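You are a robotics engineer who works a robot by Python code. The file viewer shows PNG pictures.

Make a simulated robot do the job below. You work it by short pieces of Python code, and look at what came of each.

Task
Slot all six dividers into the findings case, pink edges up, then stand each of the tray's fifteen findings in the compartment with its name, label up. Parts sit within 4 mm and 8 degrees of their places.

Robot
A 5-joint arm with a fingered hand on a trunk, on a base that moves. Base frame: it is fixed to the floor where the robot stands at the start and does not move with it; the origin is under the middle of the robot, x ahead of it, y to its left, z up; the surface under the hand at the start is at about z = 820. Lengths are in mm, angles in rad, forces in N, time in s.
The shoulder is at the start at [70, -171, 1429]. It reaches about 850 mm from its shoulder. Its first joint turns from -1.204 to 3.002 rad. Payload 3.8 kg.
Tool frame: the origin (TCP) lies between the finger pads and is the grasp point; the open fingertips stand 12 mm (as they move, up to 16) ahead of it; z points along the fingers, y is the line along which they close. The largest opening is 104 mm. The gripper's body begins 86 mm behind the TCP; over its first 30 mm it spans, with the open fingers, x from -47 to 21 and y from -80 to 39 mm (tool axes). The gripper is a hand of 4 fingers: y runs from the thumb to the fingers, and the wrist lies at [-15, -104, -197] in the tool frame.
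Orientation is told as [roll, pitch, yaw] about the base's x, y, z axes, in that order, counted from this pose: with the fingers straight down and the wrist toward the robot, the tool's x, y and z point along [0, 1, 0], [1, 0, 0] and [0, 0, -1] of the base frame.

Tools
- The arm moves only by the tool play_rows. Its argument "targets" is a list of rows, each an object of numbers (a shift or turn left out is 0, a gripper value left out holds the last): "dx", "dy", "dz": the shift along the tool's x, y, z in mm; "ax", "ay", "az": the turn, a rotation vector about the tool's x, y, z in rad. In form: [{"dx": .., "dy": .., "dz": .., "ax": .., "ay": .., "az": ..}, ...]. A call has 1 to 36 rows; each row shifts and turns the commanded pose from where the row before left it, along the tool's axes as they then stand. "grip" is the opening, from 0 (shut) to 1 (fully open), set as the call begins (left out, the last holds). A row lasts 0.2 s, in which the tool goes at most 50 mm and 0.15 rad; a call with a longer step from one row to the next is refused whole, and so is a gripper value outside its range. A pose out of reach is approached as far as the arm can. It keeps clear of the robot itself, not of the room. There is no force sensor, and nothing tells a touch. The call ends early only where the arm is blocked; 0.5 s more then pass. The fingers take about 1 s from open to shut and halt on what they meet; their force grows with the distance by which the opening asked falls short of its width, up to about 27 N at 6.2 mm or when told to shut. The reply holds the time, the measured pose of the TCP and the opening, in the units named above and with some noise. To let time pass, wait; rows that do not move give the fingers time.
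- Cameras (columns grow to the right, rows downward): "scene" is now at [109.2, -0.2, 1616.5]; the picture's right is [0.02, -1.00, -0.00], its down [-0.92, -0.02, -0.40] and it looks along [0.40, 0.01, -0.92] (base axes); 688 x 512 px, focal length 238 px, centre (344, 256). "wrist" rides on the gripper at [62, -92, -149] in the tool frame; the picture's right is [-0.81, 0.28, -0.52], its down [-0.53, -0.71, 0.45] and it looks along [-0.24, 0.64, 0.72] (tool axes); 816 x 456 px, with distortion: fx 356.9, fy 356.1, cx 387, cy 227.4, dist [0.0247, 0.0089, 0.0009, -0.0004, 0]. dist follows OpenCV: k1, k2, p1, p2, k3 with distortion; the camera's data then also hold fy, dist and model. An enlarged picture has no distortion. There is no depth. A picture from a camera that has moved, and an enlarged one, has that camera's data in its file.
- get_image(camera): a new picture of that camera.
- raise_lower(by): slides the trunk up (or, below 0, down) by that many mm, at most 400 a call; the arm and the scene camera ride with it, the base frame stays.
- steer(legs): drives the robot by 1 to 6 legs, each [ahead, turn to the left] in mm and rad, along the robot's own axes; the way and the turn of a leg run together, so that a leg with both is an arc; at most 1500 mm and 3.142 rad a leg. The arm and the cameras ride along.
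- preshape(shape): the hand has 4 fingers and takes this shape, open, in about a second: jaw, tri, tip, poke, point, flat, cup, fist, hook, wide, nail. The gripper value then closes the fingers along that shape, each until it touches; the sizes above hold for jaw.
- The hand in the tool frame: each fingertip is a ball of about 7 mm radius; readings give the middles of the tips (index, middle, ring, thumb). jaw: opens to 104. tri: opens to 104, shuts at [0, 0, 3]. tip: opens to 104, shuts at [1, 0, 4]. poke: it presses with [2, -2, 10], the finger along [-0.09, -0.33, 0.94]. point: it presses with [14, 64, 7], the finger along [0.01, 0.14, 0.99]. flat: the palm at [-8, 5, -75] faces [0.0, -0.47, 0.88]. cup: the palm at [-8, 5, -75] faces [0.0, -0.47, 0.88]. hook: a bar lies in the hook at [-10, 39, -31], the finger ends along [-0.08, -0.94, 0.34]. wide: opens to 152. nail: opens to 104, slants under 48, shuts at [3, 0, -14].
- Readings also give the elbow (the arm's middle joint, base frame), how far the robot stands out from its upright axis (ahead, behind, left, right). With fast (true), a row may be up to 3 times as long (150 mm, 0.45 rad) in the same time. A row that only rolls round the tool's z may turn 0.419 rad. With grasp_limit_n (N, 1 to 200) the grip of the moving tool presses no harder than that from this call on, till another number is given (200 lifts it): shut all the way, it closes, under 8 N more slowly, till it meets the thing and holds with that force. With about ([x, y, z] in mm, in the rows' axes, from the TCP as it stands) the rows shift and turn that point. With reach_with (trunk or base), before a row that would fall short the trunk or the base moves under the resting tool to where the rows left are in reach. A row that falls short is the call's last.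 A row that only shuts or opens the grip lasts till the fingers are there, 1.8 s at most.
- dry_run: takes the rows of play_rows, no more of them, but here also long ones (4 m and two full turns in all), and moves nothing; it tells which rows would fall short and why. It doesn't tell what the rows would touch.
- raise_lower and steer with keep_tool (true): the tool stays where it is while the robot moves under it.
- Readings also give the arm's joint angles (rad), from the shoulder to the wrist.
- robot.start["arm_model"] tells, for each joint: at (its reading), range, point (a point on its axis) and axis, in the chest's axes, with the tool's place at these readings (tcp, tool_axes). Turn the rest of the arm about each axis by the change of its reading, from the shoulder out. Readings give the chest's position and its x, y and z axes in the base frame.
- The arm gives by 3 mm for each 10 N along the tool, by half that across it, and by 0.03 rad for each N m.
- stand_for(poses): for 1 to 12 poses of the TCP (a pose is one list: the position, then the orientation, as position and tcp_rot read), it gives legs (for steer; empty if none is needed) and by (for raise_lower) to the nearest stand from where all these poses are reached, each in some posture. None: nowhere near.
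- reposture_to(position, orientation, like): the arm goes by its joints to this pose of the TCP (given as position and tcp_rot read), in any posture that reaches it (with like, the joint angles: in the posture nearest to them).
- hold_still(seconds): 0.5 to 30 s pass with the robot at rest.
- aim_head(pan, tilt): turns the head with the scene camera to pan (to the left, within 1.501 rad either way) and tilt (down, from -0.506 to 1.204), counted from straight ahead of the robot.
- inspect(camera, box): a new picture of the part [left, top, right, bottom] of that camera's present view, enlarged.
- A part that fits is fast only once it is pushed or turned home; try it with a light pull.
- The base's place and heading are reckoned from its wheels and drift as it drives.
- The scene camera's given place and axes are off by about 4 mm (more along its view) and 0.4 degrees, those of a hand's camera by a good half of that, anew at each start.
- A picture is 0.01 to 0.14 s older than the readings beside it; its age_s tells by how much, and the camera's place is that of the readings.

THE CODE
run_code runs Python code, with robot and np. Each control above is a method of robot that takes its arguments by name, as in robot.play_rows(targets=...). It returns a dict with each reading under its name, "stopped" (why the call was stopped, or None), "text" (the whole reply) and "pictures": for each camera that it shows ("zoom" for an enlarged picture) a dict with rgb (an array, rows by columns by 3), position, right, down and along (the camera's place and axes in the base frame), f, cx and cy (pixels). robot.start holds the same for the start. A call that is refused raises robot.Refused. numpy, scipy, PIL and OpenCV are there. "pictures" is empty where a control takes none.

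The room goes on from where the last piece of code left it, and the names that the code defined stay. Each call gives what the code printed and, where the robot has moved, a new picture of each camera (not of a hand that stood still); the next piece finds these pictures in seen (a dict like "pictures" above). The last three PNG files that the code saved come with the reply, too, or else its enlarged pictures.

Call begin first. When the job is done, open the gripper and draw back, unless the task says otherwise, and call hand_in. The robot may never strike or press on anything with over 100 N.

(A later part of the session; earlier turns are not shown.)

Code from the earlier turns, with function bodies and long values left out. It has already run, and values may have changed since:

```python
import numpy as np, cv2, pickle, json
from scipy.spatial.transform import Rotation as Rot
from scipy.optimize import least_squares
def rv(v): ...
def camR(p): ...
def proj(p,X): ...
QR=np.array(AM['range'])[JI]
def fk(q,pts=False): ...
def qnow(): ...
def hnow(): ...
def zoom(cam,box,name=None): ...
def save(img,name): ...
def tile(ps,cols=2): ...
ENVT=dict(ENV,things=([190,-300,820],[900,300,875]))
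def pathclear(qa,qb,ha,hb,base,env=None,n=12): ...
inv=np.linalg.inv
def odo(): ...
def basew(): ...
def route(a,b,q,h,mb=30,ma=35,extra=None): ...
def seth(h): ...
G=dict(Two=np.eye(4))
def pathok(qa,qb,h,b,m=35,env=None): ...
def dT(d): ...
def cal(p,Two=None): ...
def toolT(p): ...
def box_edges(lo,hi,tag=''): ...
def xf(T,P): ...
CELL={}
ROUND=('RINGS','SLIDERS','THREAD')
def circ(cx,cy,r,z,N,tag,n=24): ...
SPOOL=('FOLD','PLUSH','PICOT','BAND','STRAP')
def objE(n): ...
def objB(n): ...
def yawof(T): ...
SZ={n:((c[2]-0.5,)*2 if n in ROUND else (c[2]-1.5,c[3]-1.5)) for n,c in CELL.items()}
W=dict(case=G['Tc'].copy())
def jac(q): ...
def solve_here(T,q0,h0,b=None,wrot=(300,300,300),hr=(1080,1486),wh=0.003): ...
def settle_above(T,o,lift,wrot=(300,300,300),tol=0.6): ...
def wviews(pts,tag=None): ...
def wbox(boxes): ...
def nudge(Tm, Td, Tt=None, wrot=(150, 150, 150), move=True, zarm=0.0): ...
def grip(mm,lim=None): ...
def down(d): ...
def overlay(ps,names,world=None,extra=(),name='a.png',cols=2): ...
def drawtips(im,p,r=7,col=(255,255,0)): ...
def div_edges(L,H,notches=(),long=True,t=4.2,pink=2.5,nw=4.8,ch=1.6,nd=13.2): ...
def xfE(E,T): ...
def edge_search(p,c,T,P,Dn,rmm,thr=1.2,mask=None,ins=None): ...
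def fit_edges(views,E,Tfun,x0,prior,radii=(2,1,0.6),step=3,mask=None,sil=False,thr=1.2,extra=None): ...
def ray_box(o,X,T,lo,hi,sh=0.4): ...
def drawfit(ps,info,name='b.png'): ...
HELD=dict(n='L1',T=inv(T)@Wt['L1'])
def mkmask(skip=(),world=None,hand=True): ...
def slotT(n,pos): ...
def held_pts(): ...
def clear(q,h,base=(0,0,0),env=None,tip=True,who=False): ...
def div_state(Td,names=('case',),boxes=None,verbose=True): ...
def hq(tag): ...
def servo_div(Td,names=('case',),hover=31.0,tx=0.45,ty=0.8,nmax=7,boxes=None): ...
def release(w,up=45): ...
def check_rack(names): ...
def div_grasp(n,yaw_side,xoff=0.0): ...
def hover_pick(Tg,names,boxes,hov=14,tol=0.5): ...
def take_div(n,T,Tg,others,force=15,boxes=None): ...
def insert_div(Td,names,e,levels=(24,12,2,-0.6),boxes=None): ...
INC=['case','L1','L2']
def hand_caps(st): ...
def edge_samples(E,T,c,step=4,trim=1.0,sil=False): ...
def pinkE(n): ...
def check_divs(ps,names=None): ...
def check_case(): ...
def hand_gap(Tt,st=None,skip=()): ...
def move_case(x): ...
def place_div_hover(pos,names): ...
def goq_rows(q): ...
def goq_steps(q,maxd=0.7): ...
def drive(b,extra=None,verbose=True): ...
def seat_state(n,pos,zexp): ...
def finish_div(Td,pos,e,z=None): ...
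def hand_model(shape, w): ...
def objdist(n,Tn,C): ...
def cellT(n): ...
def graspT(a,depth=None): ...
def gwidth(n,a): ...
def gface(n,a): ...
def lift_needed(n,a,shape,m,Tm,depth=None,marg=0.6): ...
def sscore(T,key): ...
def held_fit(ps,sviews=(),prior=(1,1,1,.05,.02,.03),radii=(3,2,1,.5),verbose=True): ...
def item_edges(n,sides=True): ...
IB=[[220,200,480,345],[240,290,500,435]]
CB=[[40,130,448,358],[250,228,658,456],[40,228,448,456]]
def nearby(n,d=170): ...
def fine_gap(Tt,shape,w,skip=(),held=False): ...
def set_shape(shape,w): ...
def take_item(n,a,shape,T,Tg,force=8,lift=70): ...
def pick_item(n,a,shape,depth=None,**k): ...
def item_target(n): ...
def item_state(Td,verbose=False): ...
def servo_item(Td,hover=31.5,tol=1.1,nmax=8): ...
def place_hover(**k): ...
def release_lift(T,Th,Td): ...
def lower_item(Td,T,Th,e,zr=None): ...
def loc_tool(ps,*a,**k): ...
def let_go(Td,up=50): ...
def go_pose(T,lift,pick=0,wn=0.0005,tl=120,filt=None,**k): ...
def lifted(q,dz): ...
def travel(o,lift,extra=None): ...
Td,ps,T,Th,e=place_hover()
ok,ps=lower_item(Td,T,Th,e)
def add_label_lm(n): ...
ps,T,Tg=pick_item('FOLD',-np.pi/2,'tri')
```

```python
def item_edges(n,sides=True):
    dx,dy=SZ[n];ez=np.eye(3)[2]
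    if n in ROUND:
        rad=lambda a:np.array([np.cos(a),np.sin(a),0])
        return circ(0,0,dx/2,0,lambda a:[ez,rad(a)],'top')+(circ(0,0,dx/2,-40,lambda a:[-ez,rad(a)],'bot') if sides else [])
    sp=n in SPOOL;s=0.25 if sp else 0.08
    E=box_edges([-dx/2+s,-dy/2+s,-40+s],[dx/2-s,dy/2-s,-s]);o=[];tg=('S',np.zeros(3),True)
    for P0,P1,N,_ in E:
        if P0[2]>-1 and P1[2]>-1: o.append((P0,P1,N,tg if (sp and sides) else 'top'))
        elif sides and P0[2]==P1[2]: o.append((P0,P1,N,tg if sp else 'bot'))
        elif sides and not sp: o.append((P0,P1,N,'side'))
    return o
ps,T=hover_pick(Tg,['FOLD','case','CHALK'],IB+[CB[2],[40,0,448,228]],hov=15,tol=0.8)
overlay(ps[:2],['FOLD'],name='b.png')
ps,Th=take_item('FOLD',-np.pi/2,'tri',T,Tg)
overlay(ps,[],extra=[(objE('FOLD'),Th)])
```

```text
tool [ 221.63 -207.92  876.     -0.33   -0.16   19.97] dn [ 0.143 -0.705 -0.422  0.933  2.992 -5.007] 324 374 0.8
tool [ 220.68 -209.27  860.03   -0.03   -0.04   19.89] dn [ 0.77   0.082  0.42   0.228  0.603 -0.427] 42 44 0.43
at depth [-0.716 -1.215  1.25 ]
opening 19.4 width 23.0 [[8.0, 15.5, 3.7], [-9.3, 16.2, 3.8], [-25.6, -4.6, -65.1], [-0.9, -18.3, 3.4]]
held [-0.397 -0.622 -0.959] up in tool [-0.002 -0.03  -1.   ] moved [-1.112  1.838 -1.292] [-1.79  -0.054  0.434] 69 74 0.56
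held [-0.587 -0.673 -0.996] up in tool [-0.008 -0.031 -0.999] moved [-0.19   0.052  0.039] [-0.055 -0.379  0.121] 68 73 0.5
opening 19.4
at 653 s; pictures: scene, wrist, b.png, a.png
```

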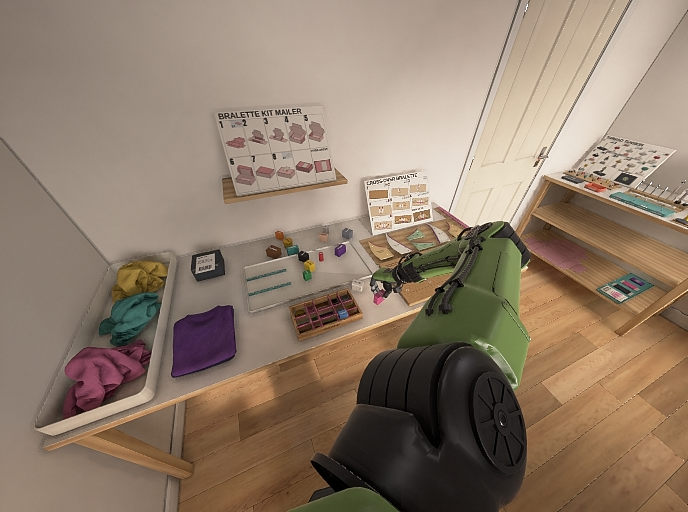

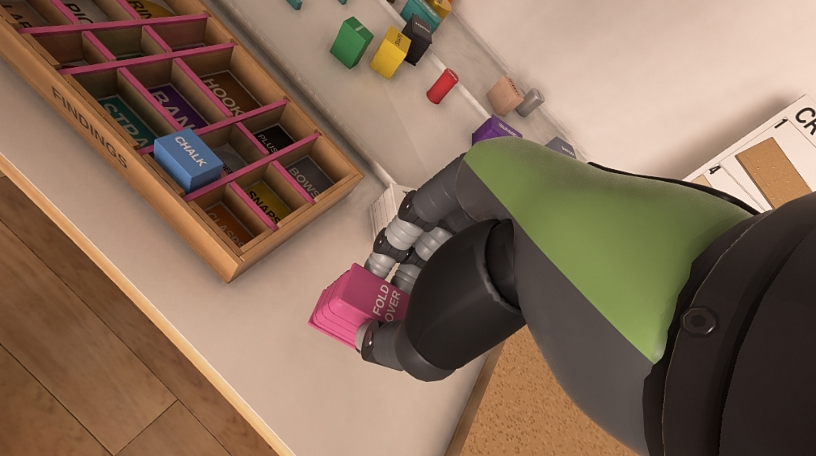

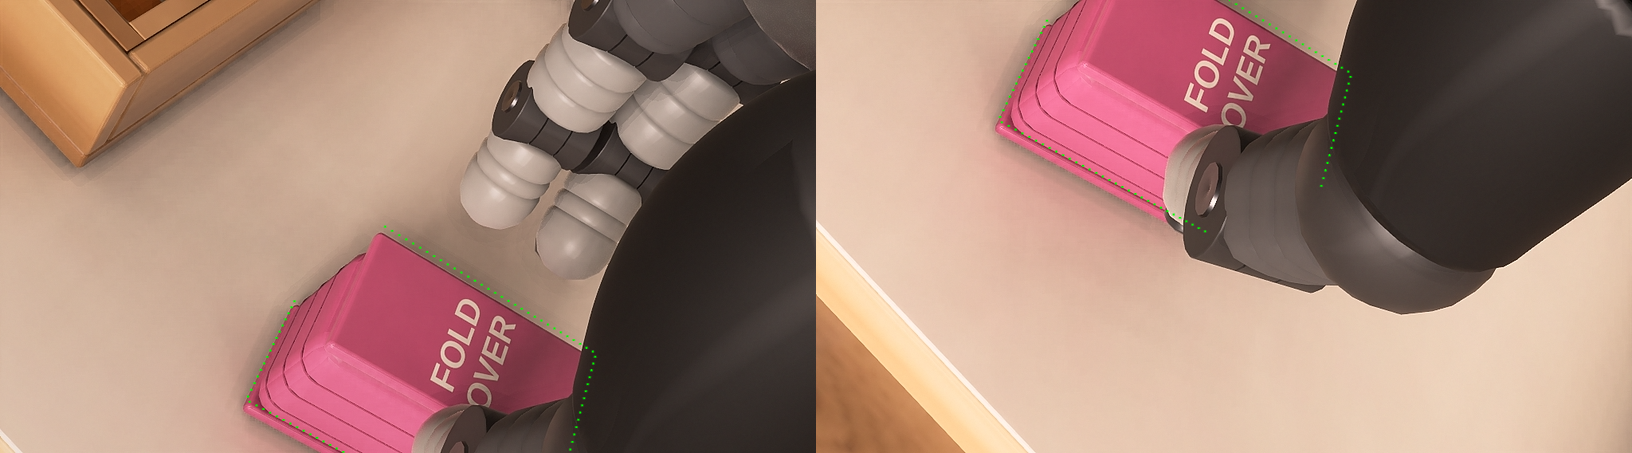

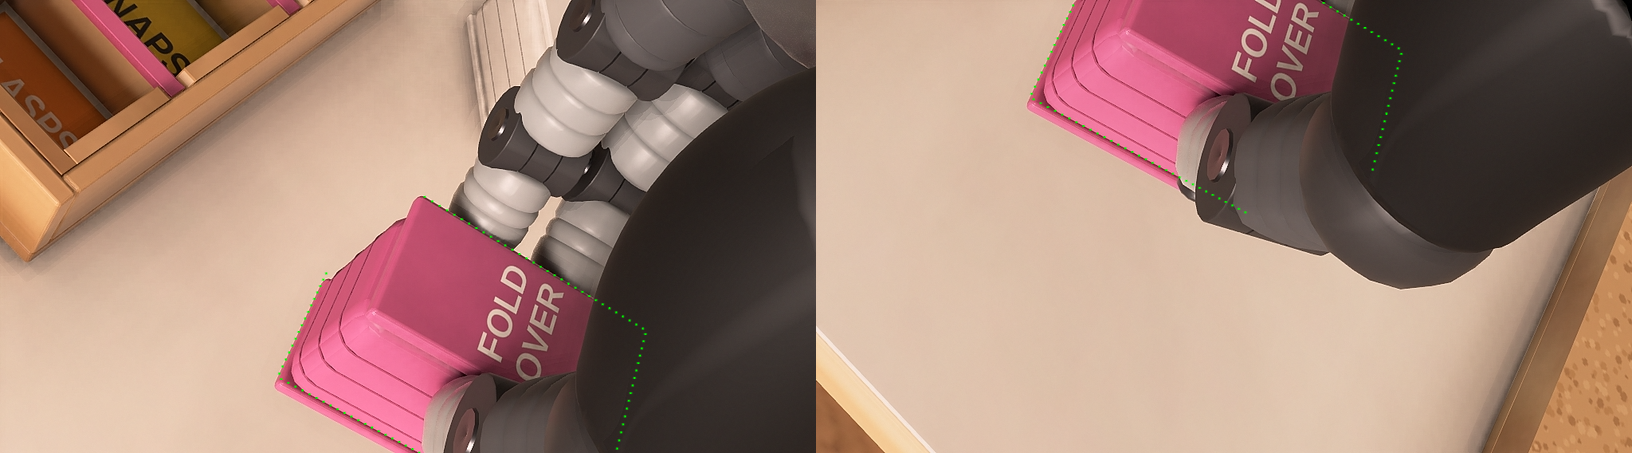

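```python
src=open('/workdir/lib13.py').read()
a=src.index('def edge_search');b=src.index('def ray_box')
fn=src[a:b].replace("np.maximum((dd[...,1]-0.5*dd[...,2])*sg[:,None],0)","np.maximum((dd*ins[:,None,3:]).sum(2)*sg[:,None],0)").replace("ins@T[:3,:3].T*0.5","ins[:,:3]@T[:3,:3].T*0.5").replace("np.abs(ins).sum(1)>0","np.abs(ins[:,:3]).sum(1)>0")
fn=fn.replace("np.zeros(3) if isinstance(e[3],str) else e[3][1]","np.zeros(6) if isinstance(e[3],str) else np.r_[e[3][1],e[3][3] if len(e[3])>3 else (0,1,-0.5)]").replace("(b_>3)","(b_>2)")
exec(fn);open('/workdir/lib16.py','w').write(fn)
def xfE(E,T):
    R=T[:3,:3]
    return [(xf(T,a)[0],xf(T,b)[0],None if N is None else [R@v for v in N],t if isinstance(t,str) else (t[0],R@t[1])+tuple(t[2:])) for a,b,N,t in E]
CDIR=dict(FOLD=(0,1,-0.6),BAND=(0,0.6,-1),STRAP=(0,-1,-0.4),PLUSH=(-0.8,0,-0.8),PICOT=(0.6,0,-0.7))
def item_edges(n,sides=True):
    dx,dy=SZ[n];ez=np.eye(3)[2]
    if n in ROUND:
        rad=lambda a:np.array([np.cos(a),np.sin(a),0])
        return circ(0,0,dx/2,0,lambda a:[ez,rad(a)],'top')+(circ(0,0,dx/2,-40,lambda a:[-ez,rad(a)],'bot') if sides else [])
    sp=n in SPOOL;s=0.25 if sp else 0.08
    E=box_edges([-dx/2+s,-dy/2+s,-40+s],[dx/2-s,dy/2-s,-s]);o=[]
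    for P0,P1,N,_ in E:
        tg=('S',-(N[0]+N[1])/1.414,True,CDIR.get(n))
        if P0[2]>-1 and P1[2]>-1:
            o.append((P0,P1,N,tg if sp else 'top'))
        elif sides and P0[2]==P1[2]: o.append((P0,P1,N,tg if sp else 'bot'))
        elif sides and not sp: o.append((P0,P1,N,'side'))
    return o
for i in range(2): Th=held_fit(ps)
overlay(ps,[],extra=[(objE('FOLD'),Th),(box_edges(*objB('FOLD')[0]),Th,(255,255,0))][::-1])
```

```text
held [-0.037 -0.478 -1.42 ] up in tool [ 0.006  0.041 -0.999] moved [ 0.551 -0.214  0.413] [ 4.143  0.782 -0.48 ] 75 75 0.16
held [ 0.13  -0.399 -1.341] up in tool [ 0.011  0.042 -0.999] moved [ 0.167 -0.082 -0.075] [ 0.092  0.295 -0.148] 73 73 0.14
at 653 s; pictures: a.png
```

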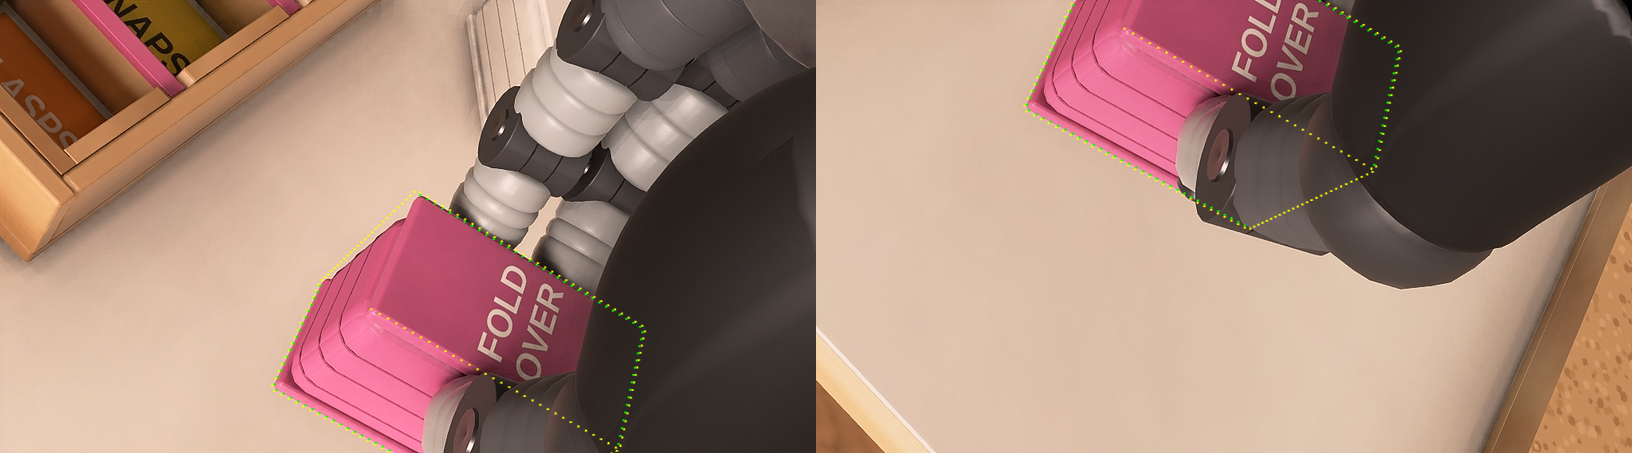

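```python
src=open('/workdir/lib15.py').read()
fn=src[src.index('def held_fit'):src.index('def item_edges')].replace("(H[2,3]-HELD['z0'])/1.5])","(H[2,3]-HELD['z0'])/1.2,(P[0]-HELD['x0'])/1.2])");exec(fn)
fn2=src[src.index('def take_item'):src.index('def pick_item')].replace("z0=H[2,3],","z0=H[2,3],x0=H[0,3],").replace("ps=wbox(IB);T=loc_tool(ps,nearby(n))","ps=wbox(IB+[CB[2]]);T=loc_tool(ps,nearby(n))");exec(fn2)
HELD['x0']=0.3
Td,ps,T,Th,e=place_hover()
print(release_lift(T,Th,Td))
overlay([ps[3],ps[4]],[],extra=[(box_edges(*objB('FOLD')[0]),Th,(255,255,0))])
```

```text
b [-469.  174.] 57 q [ 0.73  0.91  0.31 -1.44  1.79] h 1287 score 2.25 arm 140 base 311 self 177 room 2.5 dh 30 dq 0.09
refused at [ 0.181  1.087  0.622 -0.905  1.742] -> rows
rows joint error [-0.003  0.     0.001  0.001 -0.005]
legs [[0.0, -0.151], [-157.62, 0.0], [0.0, 0.542], [120.0, 0.0]]
base [-472.529  171.406    0.999] wanted [-468.654  173.827    1.001]
loc {'THREAD': 1, 'cork': 22, 'BAND': 2, 'ship': 3, 'PICOT': 3, 'pat': 2} rms 0.12 dn [-0.002 -0.002 -0.002 -0.068  0.197 -0.274] base [-470.145  173.21     1.008]
held [ 0.176 -0.238 -1.728] up in tool [ 0.008  0.036 -0.999] moved [ 0.042 -0.145  0.395] [-0.371 -0.185  0.294] 57 57 0.29
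ik q [ 0.687  0.919  0.389 -1.502  1.81 ] h 1277.3 ep [-0.001  0.     0.   ] er [ 0.001  0.001 -0.   ] clear (180.0241330087089, 'cloth', 19)
ERR bottom [ 0.274 -0.321 56.268] max xy [0.369 0.514] rot [-0.064 -0.049 -0.47 ] fit 194 194 cam 1632
ERR bottom [-0.256 -3.629 30.74 ] max xy [0.527 3.699] rot [-4.535 -0.543 -0.104] fit 183 184 cam 1407
nudge ep [  0.254   3.633 -30.74 ] ew [4.535 0.543 0.104] dq [ 0.094 -0.002 -0.161  0.108 -0.04 ] arm dz -12.2 left [ 0.708 -0.251  0.119]
ERR bottom [-2.387  1.59  31.123] max xy [2.39  2.024] rot [-0.942  0.069 -0.013] fit 179 184 cam 1361
nudge ep [  2.496  -1.539 -31.117] ew [ 0.942 -0.069  0.013] dq [ 0.025  0.01  -0.027  0.016 -0.017] arm dz 4.1 left [ 0.117 -0.015  0.015]
ERR bottom [ 0.075  1.137 30.417] max xy [0.114 1.218] rot [ 0.202 -0.001  0.196] fit 196 202 cam 1303
nudge ep [  0.023  -1.139 -30.417] ew [-0.202  0.001 -0.196] dq [-0.003  0.001  0.005 -0.006  0.003] arm dz 1.0 left [-0.024  0.015 -0.006]
ERR bottom [ 0.001 -0.22  30.992] max xy [0.075 0.392] rot [ 0.184 -0.07   0.218] fit 194 201 cam 1350
0.0
at 676 s; pictures: scene, wrist, a.png
```

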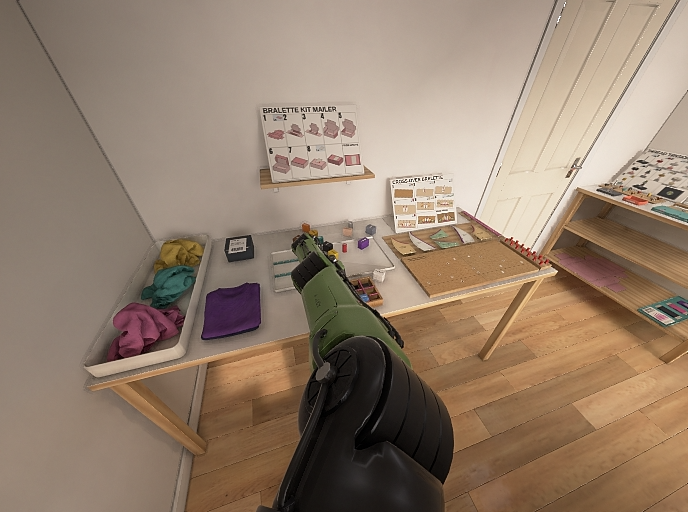

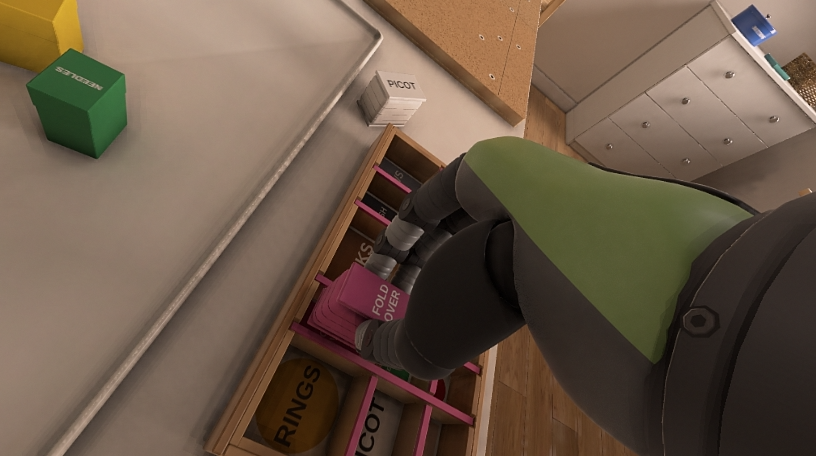

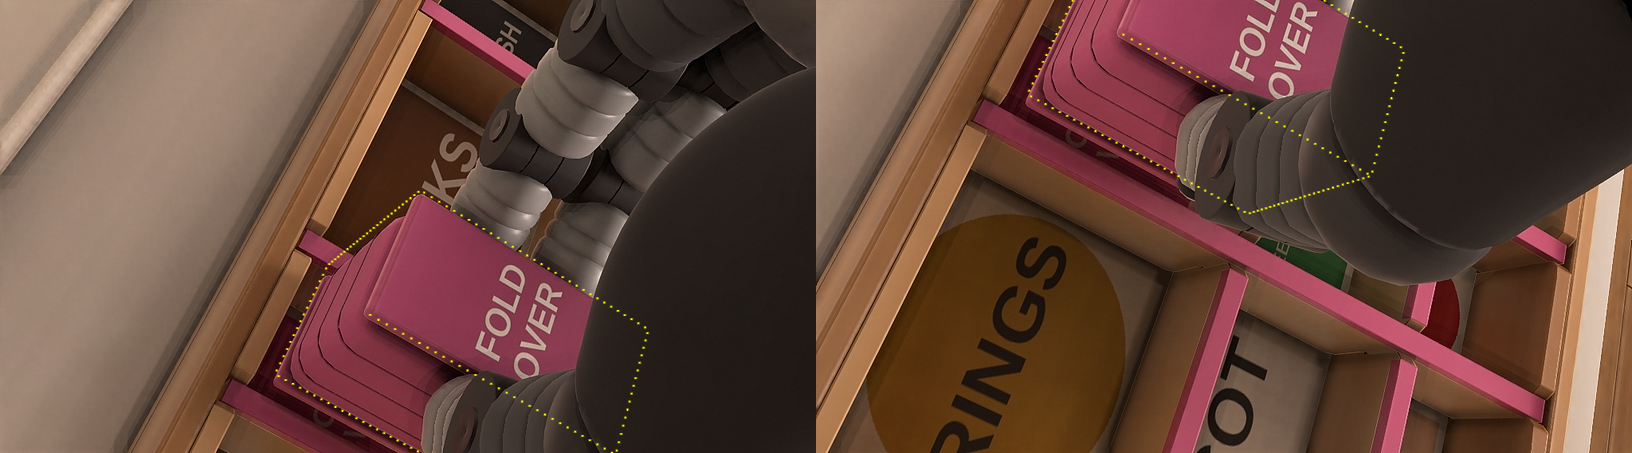

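```python
lib = r'''
def lcn(im):
    g=cv2.GaussianBlur(np.log(im.astype(np.float32).mean(2)+8),(0,0),1.2);d=g-cv2.GaussianBlur(g,(0,0),5)
    return np.clip(128+40*d/np.sqrt(cv2.GaussianBlur(d*d,(0,0),7)+0.012**2),0,255).astype(np.uint8)
def set_ref(ps):
    n=HELD['n'];ref=[];dx,dy=SZ[n]
    for p in ps:
        c=cal(p);Th=toolT(p)@HELD['T'];g=lcn(p['rgb']);Ti=inv(Th);o=xf(Ti,c['position'])[0]
        uu,vv=np.meshgrid(np.arange(16,800,9.),np.arange(16,g.shape[0]-16,9.));uv=np.c_[uu.ravel(),vv.ravel()]
        def hit(uv):
            d=np.c_[(uv[:,0]-c['cx'])/c['f'],(uv[:,1]-c['cy'])/c['f'],np.ones(len(uv))]@camR(c).T@Th[:3,:3]
            lo,hi=np.array([-dx/2,-dy/2,-40]),np.array([dx/2,dy/2,0]);t1=(lo-o)/d;t2=(hi-o)/d;a=np.minimum(t1,t2).max(1);b=np.maximum(t1,t2).min(1)
            if n in ROUND:
                A=(d[:,:2]**2).sum(1);B=d[:,:2]@o[:2];D=B*B-A*(o[:2]@o[:2]-dx*dx/4);ok=D>0;D=np.sqrt(np.maximum(D,0))
                a=np.maximum(a,(-B-D)/A);b=np.where(ok,np.minimum(b,(-B+D)/A),-1)
            P=o+d*a[:,None];return (a<b)&~mkmask(list(W)+[n])(c,xf(Th,P),None),P
        ok,P=hit(uv)
        for du in ((9,9),(-9,9),(9,-9),(-9,-9)): ok&=hit(uv+du)[0]
        gf=cv2.GaussianBlur(np.log(p['rgb'].astype(np.float32).mean(2)+8),(0,0),1.2);gx,gy=cv2.Sobel(gf,5,1,0)/8,cv2.Sobel(gf,5,0,1)/8
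        S=np.stack([cv2.blur(a,(15,15)) for a in (gx*gx,gx*gy,gx*gy,gy*gy)],-1)[uv[:,1].astype(int),uv[:,0].astype(int)].reshape(-1,2,2)
        ev,V=np.linalg.eigh(S);ok&=ev[:,1]>0.006**2
        wgt=np.where(ev>0.2*ev[:,1:],np.clip(np.sqrt(ev)/0.02,0,1),0.)
        ref.append(dict(g=g,uv=uv[ok],P=P[ok],Wm=(V*wgt[:,None,:]).transpose(0,2,1)[ok]))
    HELD['ref']=ref;HELD['Tref']=HELD['T'].copy();print('ref points',[len(r['uv']) for r in ref])
def track(ps,verbose=True):
    Tt=toolT(ps[0]);H0=HELD['Tref'];ob=[]
    for p,r in zip(ps,HELD['ref']):
        if len(r['uv'])<4: continue
        c=cal(p);g=lcn(p['rgb']);p0=(r['uv']-.5).astype(np.float32);p1=(proj(c,xf(Tt@HELD['T'],r['P']))-.5).astype(np.float32)
        q,st,err=cv2.calcOpticalFlowPyrLK(r['g'],g,p0,p1.copy(),winSize=(19,19),maxLevel=1,flags=cv2.OPTFLOW_USE_INITIAL_FLOW,minEigThreshold=1e-6)
        ok=(st[:,0]>0)&(err[:,0]<22)&~mkmask([HELD['n']],hand=False)(c,xf(Tt@HELD['T'],r['P']),None);ob.append((c,r['P'][ok],q[ok]+.5,r['Wm'][ok]))
    pr=np.array([.5,.5,.5,.03,.03,.04]);N=sum(len(o[1]) for o in ob)
    def f(x): return np.concatenate([np.einsum('nij,nj->ni',Wm,proj(c,xf(Tt@H0@dT(x),P))-q).ravel()/1.0 for c,P,q,Wm in ob if len(P)]+[x/pr])
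    if N<8: print('track lost',N);G['hinfo']=dict(n=0,tot=N);return Tt@HELD['T']
    s=least_squares(f,np.zeros(6),x_scale=pr,loss='cauchy',f_scale=1.0);e=np.linalg.norm(s.fun[:-6].reshape(-1,2),axis=1)
    HELD['T']=H0@dT(s.x);G['hinfo']=dict(n=int((e<1.2).sum()),tot=N)
    if verbose: print('track',s.x[:3],np.degrees(s.x[3:]),G['hinfo'])
    return Tt@HELD['T']
def item_state(Td,verbose=False):
    ps=wbox(CB+IB);T=loc_tool(ps,INC,verbose=verbose);Th=track(ps[3:]);n=HELD['n'];dx,dy=SZ[n]
    P=np.array([[a*dx/2,b*dy/2,z] for z in(-40,-14) for a in(-1,1) for b in(-1,1)])*([0,0,1] if n in ROUND else 1)
    D=inv(Td)@Th;e=xf(D,P)-P;rot=np.degrees(Rot.from_matrix(D[:3,:3]).as_rotvec())
    print('ERR bottom',e[:4].mean(0),'max xy',np.abs(e[:,:2]).max(0),'rot',rot,'cam',G['info']['n'])
    return ps,T,Th,e,rot
def lower_item(Td,T,Th,e,zr=None):
    n=HELD['n'];z=e[:4,2].mean();zr=release_lift(T,Th,Td) if zr is None else zr;print('release height',zr)
    for zz in sorted({max(21,zr),max(zr,6)},reverse=True):
        down(z-zz);ps,T,Th,e,rot=item_state(Td);z=e[:4,2].mean()
        if z>zz+3 or np.abs(rot[:2]).max()>6: print('HELD UP');return False,ps
    if z-zr>0.6: down(z-zr)
    return True,ps
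def place_hover(**k):
    n=HELD['n'];Td=cellT(n);Tn=Td@graspT(HELD['a']);G['Td']=Td
    o=go_pose(Tn,60,tl=130,**k)
    ps=wbox(IB);track(ps);Tp=Td@inv(HELD['T'])
    settle_above(Tp,o,56,wrot=(100,100,100),tol=1.5)
    return (Td,)+servo_item(Td)
'''
open('/workdir/lib17.py','w').write(lib); exec(lib)
down(-60);ps=wbox(IB)
H=HELD['T'];H[:3,:3]=rv(np.cross(H[:3,2],np.array([0.008,0.036,-0.999])))@H[:3,:3]
for i in range(2): Th=held_fit(ps)
set_ref(ps)
overlay(ps,[],extra=[(box_edges(*objB('FOLD')[0]),Th,(255,255,0))])
ims=[np.ascontiguousarray(p['rgb'].copy()) for p in ps]
for im,r in zip(ims,HELD['ref']):
    for u,v in r['uv']: cv2.circle(im,(int(u),int(v)),1,(0,255,0),-1)
save(tile(ims),'b.png')
```

```text
held [ 0.395 -0.409 -1.528] up in tool [ 0.007  0.034 -0.999] moved [ 0.604 -0.407  0.315] [-0.086 -0.055 -0.459] 66 66 0.22
held [ 0.517 -0.412 -1.539] up in tool [ 0.01   0.035 -0.999] moved [0.123 0.004 0.011] [ 0.009  0.193 -0.108] 66 66 0.21
ref points [296, 249]
at 678 s; pictures: scene, wrist, a.png, b.png
```

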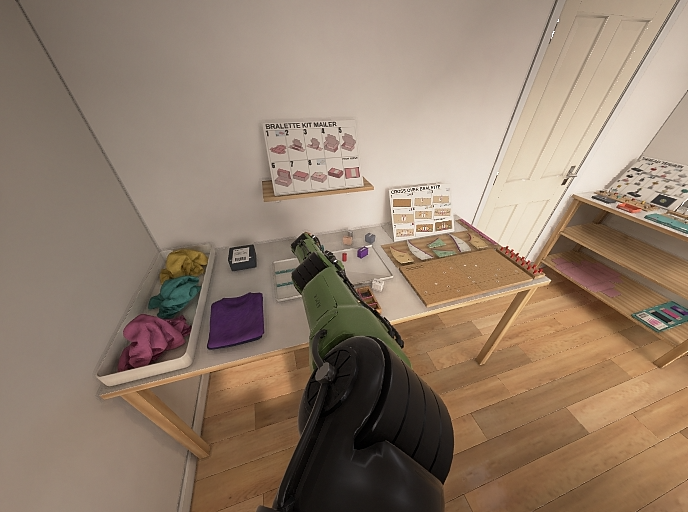

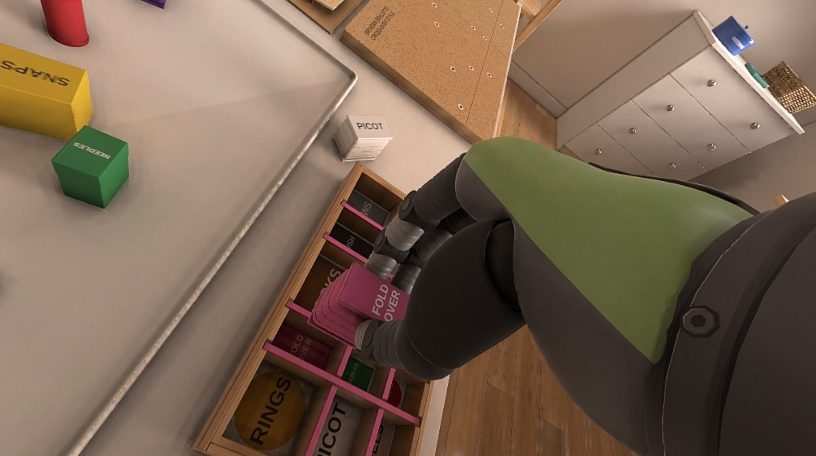

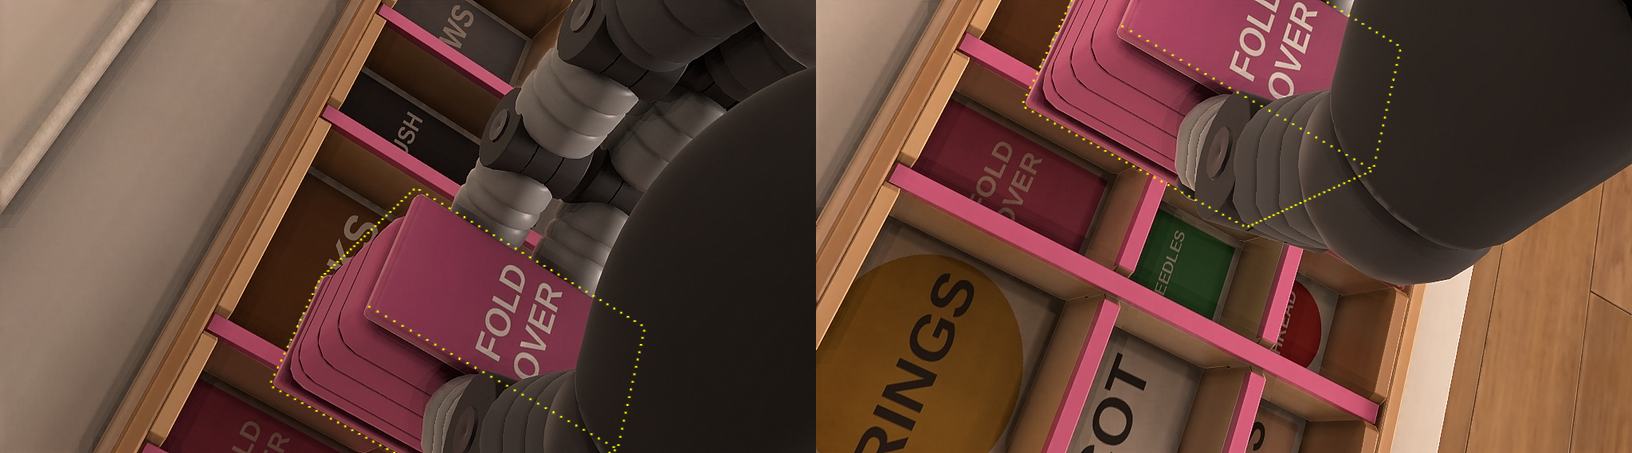

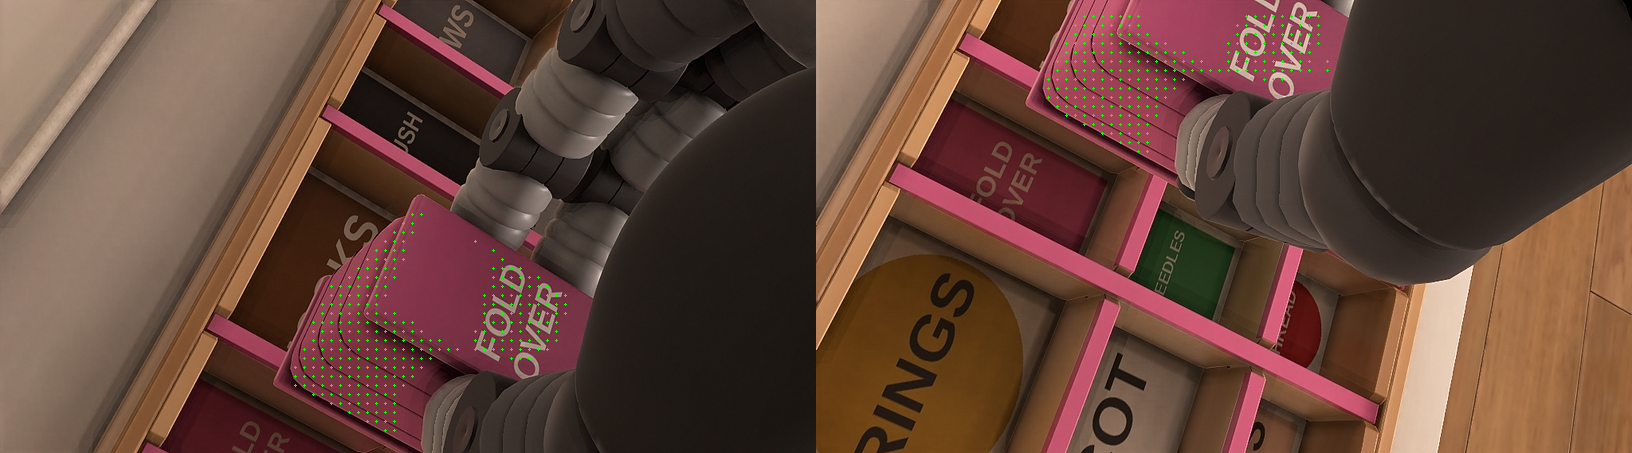

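```python
import os,subprocess
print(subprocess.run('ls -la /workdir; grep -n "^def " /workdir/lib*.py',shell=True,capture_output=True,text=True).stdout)
```

```text
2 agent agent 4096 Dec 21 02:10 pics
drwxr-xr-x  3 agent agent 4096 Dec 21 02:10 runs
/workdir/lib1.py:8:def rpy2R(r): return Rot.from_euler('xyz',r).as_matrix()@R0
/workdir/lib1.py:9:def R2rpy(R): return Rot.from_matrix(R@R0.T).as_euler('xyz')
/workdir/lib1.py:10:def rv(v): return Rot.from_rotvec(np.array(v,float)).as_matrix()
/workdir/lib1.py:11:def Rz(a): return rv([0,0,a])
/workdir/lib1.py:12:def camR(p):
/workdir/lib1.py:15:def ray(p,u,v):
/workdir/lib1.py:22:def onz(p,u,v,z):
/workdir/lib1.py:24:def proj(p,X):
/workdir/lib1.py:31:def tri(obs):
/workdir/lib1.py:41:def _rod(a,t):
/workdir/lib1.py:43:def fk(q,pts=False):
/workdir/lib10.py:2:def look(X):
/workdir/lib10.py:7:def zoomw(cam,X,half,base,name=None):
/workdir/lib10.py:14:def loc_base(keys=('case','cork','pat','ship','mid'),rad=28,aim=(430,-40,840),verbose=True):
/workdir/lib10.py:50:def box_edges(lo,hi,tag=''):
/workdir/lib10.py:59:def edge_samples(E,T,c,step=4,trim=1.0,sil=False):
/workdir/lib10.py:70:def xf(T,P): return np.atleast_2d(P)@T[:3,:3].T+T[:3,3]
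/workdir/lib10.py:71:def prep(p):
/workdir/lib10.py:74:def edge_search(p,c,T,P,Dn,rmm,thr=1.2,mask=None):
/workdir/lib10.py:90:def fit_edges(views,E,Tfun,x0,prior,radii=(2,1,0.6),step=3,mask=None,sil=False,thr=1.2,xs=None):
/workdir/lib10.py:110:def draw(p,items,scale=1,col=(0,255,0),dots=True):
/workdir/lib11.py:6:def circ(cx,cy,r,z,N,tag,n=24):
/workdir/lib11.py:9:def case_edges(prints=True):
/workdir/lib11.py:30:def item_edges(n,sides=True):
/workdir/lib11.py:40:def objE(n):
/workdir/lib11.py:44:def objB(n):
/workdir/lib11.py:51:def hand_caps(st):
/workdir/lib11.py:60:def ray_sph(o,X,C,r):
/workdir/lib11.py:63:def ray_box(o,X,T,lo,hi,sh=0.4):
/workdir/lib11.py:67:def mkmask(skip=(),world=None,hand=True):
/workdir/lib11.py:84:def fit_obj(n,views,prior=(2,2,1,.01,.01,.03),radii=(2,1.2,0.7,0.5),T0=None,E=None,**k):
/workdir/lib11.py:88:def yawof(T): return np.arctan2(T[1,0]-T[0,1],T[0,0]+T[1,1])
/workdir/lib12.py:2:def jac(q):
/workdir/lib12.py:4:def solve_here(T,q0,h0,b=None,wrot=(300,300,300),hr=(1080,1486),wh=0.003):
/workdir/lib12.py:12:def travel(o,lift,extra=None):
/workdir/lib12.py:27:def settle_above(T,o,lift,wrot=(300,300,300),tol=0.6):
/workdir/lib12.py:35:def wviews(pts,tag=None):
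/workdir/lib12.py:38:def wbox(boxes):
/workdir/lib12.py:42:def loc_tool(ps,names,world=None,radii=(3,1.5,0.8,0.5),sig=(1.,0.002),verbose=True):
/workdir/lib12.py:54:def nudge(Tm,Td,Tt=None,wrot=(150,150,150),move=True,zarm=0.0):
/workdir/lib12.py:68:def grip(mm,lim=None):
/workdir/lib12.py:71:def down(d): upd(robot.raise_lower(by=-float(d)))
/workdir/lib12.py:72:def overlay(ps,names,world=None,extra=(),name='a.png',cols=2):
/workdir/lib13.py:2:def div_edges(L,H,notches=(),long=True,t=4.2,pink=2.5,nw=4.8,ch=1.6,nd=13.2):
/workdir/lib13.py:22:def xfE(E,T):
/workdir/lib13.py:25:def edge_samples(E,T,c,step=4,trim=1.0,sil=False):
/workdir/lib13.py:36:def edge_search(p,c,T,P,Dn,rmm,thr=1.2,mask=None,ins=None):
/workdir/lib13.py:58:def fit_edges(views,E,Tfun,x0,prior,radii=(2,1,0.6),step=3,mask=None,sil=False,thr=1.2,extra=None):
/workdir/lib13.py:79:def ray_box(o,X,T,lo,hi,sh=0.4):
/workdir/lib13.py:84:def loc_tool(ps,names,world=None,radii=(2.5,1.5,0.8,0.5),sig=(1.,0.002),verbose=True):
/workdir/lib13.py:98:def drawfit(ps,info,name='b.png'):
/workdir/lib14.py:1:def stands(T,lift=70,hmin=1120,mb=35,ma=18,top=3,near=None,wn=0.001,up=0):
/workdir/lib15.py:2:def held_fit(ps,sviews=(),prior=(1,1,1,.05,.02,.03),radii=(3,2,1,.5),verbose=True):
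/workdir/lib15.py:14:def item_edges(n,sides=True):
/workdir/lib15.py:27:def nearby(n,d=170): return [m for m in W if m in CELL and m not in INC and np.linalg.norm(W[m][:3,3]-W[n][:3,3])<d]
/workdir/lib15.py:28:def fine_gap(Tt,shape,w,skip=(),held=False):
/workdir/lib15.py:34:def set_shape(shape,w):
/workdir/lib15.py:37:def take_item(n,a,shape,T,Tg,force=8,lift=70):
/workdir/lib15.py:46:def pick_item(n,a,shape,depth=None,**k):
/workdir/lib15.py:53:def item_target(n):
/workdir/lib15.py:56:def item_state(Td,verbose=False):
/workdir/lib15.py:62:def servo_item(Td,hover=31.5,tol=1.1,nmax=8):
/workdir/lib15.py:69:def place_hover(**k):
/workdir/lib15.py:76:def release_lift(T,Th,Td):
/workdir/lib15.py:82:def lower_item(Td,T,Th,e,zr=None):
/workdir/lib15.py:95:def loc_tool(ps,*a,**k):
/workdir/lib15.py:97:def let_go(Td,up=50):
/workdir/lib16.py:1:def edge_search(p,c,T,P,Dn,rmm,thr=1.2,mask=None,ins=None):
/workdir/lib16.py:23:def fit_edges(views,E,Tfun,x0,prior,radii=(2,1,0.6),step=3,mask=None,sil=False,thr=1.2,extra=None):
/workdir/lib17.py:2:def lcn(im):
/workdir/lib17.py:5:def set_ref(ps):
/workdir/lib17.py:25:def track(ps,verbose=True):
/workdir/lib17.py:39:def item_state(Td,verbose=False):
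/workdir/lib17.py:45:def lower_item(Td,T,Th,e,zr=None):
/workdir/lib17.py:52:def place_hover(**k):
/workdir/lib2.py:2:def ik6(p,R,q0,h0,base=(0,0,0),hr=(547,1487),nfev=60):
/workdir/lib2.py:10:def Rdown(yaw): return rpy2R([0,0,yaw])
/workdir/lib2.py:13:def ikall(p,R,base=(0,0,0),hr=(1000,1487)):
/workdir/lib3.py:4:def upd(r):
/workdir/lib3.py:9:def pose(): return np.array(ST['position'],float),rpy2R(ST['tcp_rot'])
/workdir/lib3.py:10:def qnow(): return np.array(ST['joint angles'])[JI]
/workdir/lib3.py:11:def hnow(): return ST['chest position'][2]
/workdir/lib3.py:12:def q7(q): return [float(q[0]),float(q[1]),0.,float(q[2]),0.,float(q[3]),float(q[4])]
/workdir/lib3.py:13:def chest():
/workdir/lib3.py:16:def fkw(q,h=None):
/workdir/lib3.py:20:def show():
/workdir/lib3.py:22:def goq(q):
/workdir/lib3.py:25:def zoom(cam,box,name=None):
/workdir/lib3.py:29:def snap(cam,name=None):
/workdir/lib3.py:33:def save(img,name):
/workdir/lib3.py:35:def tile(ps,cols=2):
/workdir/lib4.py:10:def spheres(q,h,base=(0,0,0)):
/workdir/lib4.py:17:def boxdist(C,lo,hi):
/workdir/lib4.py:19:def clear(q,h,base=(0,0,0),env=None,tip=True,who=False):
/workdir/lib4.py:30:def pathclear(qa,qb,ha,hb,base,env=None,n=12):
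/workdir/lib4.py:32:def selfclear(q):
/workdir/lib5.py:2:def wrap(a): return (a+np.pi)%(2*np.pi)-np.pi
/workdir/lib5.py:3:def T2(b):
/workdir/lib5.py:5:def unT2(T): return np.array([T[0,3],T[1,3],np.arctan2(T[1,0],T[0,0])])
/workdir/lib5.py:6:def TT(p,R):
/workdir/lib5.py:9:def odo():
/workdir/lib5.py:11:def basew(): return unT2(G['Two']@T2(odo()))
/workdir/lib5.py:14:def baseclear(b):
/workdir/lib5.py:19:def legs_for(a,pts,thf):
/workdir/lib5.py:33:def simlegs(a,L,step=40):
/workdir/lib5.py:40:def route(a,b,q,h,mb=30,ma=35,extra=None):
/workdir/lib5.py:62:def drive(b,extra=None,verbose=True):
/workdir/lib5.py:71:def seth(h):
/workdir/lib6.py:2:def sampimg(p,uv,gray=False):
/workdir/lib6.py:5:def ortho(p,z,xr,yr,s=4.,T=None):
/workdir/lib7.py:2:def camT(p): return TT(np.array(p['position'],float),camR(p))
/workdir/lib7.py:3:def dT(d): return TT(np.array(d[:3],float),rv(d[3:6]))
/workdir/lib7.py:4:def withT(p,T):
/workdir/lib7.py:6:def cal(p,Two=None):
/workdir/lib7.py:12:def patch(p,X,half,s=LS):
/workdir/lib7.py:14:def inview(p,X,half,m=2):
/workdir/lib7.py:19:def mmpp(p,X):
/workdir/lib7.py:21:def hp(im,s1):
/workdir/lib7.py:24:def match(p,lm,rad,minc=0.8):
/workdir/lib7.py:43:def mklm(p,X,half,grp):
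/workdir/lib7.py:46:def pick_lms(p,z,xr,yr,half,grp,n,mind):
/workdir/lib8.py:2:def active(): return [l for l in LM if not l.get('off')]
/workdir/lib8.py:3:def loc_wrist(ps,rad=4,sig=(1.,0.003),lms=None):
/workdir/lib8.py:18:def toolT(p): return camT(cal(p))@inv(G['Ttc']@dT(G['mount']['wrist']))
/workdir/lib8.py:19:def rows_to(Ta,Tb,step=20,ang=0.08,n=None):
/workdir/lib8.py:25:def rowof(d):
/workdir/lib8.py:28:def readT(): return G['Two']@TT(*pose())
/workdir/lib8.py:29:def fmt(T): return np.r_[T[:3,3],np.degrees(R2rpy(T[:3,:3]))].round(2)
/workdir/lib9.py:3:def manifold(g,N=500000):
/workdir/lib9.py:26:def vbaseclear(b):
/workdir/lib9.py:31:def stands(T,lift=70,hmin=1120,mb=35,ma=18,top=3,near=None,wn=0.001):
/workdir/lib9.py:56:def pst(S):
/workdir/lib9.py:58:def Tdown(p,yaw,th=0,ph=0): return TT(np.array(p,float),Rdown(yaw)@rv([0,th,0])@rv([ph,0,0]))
at 678 s; pictures: none, as the robot has not moved
```

```python
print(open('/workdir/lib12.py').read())
Td=G['Td']
ps,T,Th,e=servo_item(Td)
overlay([ps[2],ps[3]],['case'],extra=[]) if False else None
save(tile([ps[2],ps[3]]),'a.png') if False else None
```

```text
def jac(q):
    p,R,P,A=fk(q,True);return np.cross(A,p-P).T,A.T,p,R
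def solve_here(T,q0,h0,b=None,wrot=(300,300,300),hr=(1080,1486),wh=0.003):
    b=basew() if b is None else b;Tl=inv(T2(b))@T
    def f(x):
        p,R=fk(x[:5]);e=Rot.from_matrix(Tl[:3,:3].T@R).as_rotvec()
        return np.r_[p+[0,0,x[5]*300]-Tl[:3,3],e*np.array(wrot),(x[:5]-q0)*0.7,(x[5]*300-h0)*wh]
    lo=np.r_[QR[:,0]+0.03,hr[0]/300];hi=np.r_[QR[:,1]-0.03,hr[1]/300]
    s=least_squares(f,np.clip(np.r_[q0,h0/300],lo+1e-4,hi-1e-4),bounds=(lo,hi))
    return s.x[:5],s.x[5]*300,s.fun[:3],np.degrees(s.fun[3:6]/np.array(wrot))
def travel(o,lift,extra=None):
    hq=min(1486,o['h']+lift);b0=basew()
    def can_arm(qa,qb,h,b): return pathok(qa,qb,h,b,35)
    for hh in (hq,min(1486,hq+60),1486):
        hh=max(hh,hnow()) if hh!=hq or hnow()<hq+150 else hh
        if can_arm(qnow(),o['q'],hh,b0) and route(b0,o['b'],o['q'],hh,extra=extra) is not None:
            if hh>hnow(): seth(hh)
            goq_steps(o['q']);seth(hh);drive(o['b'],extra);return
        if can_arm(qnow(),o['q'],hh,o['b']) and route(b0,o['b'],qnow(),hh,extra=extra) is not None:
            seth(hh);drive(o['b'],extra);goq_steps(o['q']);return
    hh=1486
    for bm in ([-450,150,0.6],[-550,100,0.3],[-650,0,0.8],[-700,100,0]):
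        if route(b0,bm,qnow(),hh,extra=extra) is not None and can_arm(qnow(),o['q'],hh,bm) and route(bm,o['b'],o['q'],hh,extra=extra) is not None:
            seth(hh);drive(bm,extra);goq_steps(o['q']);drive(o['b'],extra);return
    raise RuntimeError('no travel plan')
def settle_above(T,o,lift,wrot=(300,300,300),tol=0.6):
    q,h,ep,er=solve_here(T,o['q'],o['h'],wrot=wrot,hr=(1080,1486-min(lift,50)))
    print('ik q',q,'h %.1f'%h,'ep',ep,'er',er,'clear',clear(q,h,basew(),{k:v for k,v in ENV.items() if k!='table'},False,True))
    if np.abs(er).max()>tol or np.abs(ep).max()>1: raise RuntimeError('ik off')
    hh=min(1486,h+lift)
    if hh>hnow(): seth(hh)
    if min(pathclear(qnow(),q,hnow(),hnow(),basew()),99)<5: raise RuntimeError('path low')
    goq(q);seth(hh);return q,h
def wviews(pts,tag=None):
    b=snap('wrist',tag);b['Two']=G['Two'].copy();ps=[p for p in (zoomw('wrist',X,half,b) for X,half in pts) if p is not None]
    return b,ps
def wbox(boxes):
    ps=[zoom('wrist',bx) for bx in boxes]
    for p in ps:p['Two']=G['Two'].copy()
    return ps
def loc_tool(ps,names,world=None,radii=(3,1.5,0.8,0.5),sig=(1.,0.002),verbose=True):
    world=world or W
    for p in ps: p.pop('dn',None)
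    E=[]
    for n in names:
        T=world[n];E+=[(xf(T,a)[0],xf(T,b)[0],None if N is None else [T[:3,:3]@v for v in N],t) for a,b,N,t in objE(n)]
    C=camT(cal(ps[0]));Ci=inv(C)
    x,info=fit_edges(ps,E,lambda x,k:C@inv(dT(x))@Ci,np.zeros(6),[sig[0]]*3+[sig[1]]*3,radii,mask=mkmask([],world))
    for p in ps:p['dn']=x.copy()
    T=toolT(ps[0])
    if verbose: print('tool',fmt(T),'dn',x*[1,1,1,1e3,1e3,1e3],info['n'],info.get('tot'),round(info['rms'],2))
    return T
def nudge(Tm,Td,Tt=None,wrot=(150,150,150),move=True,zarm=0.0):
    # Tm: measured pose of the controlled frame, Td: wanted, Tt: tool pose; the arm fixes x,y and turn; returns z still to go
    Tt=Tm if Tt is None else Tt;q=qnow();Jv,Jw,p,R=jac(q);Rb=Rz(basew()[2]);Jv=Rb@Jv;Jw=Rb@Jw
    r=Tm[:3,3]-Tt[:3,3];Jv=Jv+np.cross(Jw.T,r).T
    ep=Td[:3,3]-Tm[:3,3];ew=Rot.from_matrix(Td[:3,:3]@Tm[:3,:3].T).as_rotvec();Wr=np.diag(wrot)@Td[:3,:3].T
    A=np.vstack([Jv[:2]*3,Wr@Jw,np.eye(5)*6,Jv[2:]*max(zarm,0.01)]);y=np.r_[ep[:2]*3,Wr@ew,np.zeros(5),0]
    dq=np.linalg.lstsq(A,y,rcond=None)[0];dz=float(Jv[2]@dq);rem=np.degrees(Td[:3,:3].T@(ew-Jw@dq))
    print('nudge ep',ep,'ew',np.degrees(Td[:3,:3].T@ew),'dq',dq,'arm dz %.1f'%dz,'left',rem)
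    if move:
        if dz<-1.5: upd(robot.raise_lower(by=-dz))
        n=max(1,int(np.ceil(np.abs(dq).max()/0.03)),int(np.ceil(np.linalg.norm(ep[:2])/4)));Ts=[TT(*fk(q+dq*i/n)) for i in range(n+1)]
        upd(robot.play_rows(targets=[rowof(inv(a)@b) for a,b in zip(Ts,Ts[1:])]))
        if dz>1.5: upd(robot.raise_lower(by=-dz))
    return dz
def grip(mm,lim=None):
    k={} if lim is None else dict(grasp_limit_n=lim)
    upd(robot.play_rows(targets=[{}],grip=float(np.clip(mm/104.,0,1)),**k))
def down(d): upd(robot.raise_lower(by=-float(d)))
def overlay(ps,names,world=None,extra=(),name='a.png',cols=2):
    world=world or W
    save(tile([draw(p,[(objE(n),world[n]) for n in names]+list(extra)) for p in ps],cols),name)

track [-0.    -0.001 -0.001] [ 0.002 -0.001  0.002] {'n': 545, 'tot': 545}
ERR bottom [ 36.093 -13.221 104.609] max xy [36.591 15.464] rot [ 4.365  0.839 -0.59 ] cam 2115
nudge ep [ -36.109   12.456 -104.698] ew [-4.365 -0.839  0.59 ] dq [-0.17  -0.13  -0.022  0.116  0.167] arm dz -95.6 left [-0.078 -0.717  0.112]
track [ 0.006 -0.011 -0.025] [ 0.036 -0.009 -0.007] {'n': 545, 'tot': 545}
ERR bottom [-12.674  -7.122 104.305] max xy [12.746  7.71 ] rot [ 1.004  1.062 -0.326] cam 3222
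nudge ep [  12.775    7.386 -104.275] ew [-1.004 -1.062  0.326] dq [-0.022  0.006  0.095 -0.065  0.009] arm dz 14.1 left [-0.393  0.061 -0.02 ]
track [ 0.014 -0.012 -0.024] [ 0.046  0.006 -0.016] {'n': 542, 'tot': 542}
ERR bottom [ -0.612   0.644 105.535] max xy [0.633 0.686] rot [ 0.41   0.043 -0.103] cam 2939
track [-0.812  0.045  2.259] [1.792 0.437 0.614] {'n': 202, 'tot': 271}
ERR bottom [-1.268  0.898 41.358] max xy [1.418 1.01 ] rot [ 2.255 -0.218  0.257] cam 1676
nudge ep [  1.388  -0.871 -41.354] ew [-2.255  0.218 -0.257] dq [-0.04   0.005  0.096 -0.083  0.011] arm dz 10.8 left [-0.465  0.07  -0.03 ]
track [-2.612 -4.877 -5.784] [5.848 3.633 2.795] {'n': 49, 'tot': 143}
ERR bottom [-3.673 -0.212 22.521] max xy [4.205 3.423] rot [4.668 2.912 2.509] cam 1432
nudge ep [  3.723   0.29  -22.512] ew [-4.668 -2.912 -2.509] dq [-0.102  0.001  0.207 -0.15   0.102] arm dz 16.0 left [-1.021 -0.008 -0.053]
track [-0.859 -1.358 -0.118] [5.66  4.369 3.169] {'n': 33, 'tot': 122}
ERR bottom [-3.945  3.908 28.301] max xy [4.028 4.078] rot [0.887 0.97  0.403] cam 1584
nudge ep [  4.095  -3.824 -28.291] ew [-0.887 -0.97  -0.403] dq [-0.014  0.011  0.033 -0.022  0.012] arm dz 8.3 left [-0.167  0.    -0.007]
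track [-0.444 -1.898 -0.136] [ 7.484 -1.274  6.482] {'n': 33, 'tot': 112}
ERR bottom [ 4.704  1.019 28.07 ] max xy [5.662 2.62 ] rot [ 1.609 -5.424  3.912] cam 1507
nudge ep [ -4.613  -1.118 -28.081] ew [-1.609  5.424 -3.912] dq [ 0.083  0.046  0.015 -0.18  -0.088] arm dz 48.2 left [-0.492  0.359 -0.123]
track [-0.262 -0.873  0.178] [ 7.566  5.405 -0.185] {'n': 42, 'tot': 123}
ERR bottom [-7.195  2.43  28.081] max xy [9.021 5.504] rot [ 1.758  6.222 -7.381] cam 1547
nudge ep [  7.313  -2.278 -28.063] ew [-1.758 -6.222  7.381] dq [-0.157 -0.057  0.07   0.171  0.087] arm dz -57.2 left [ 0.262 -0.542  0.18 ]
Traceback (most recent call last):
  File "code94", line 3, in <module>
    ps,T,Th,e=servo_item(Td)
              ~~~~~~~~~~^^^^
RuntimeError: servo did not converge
at 699 s; pictures: scene, wrist, 1488_zoom.png, 1489_zoom.png, 1490_zoom.png
```

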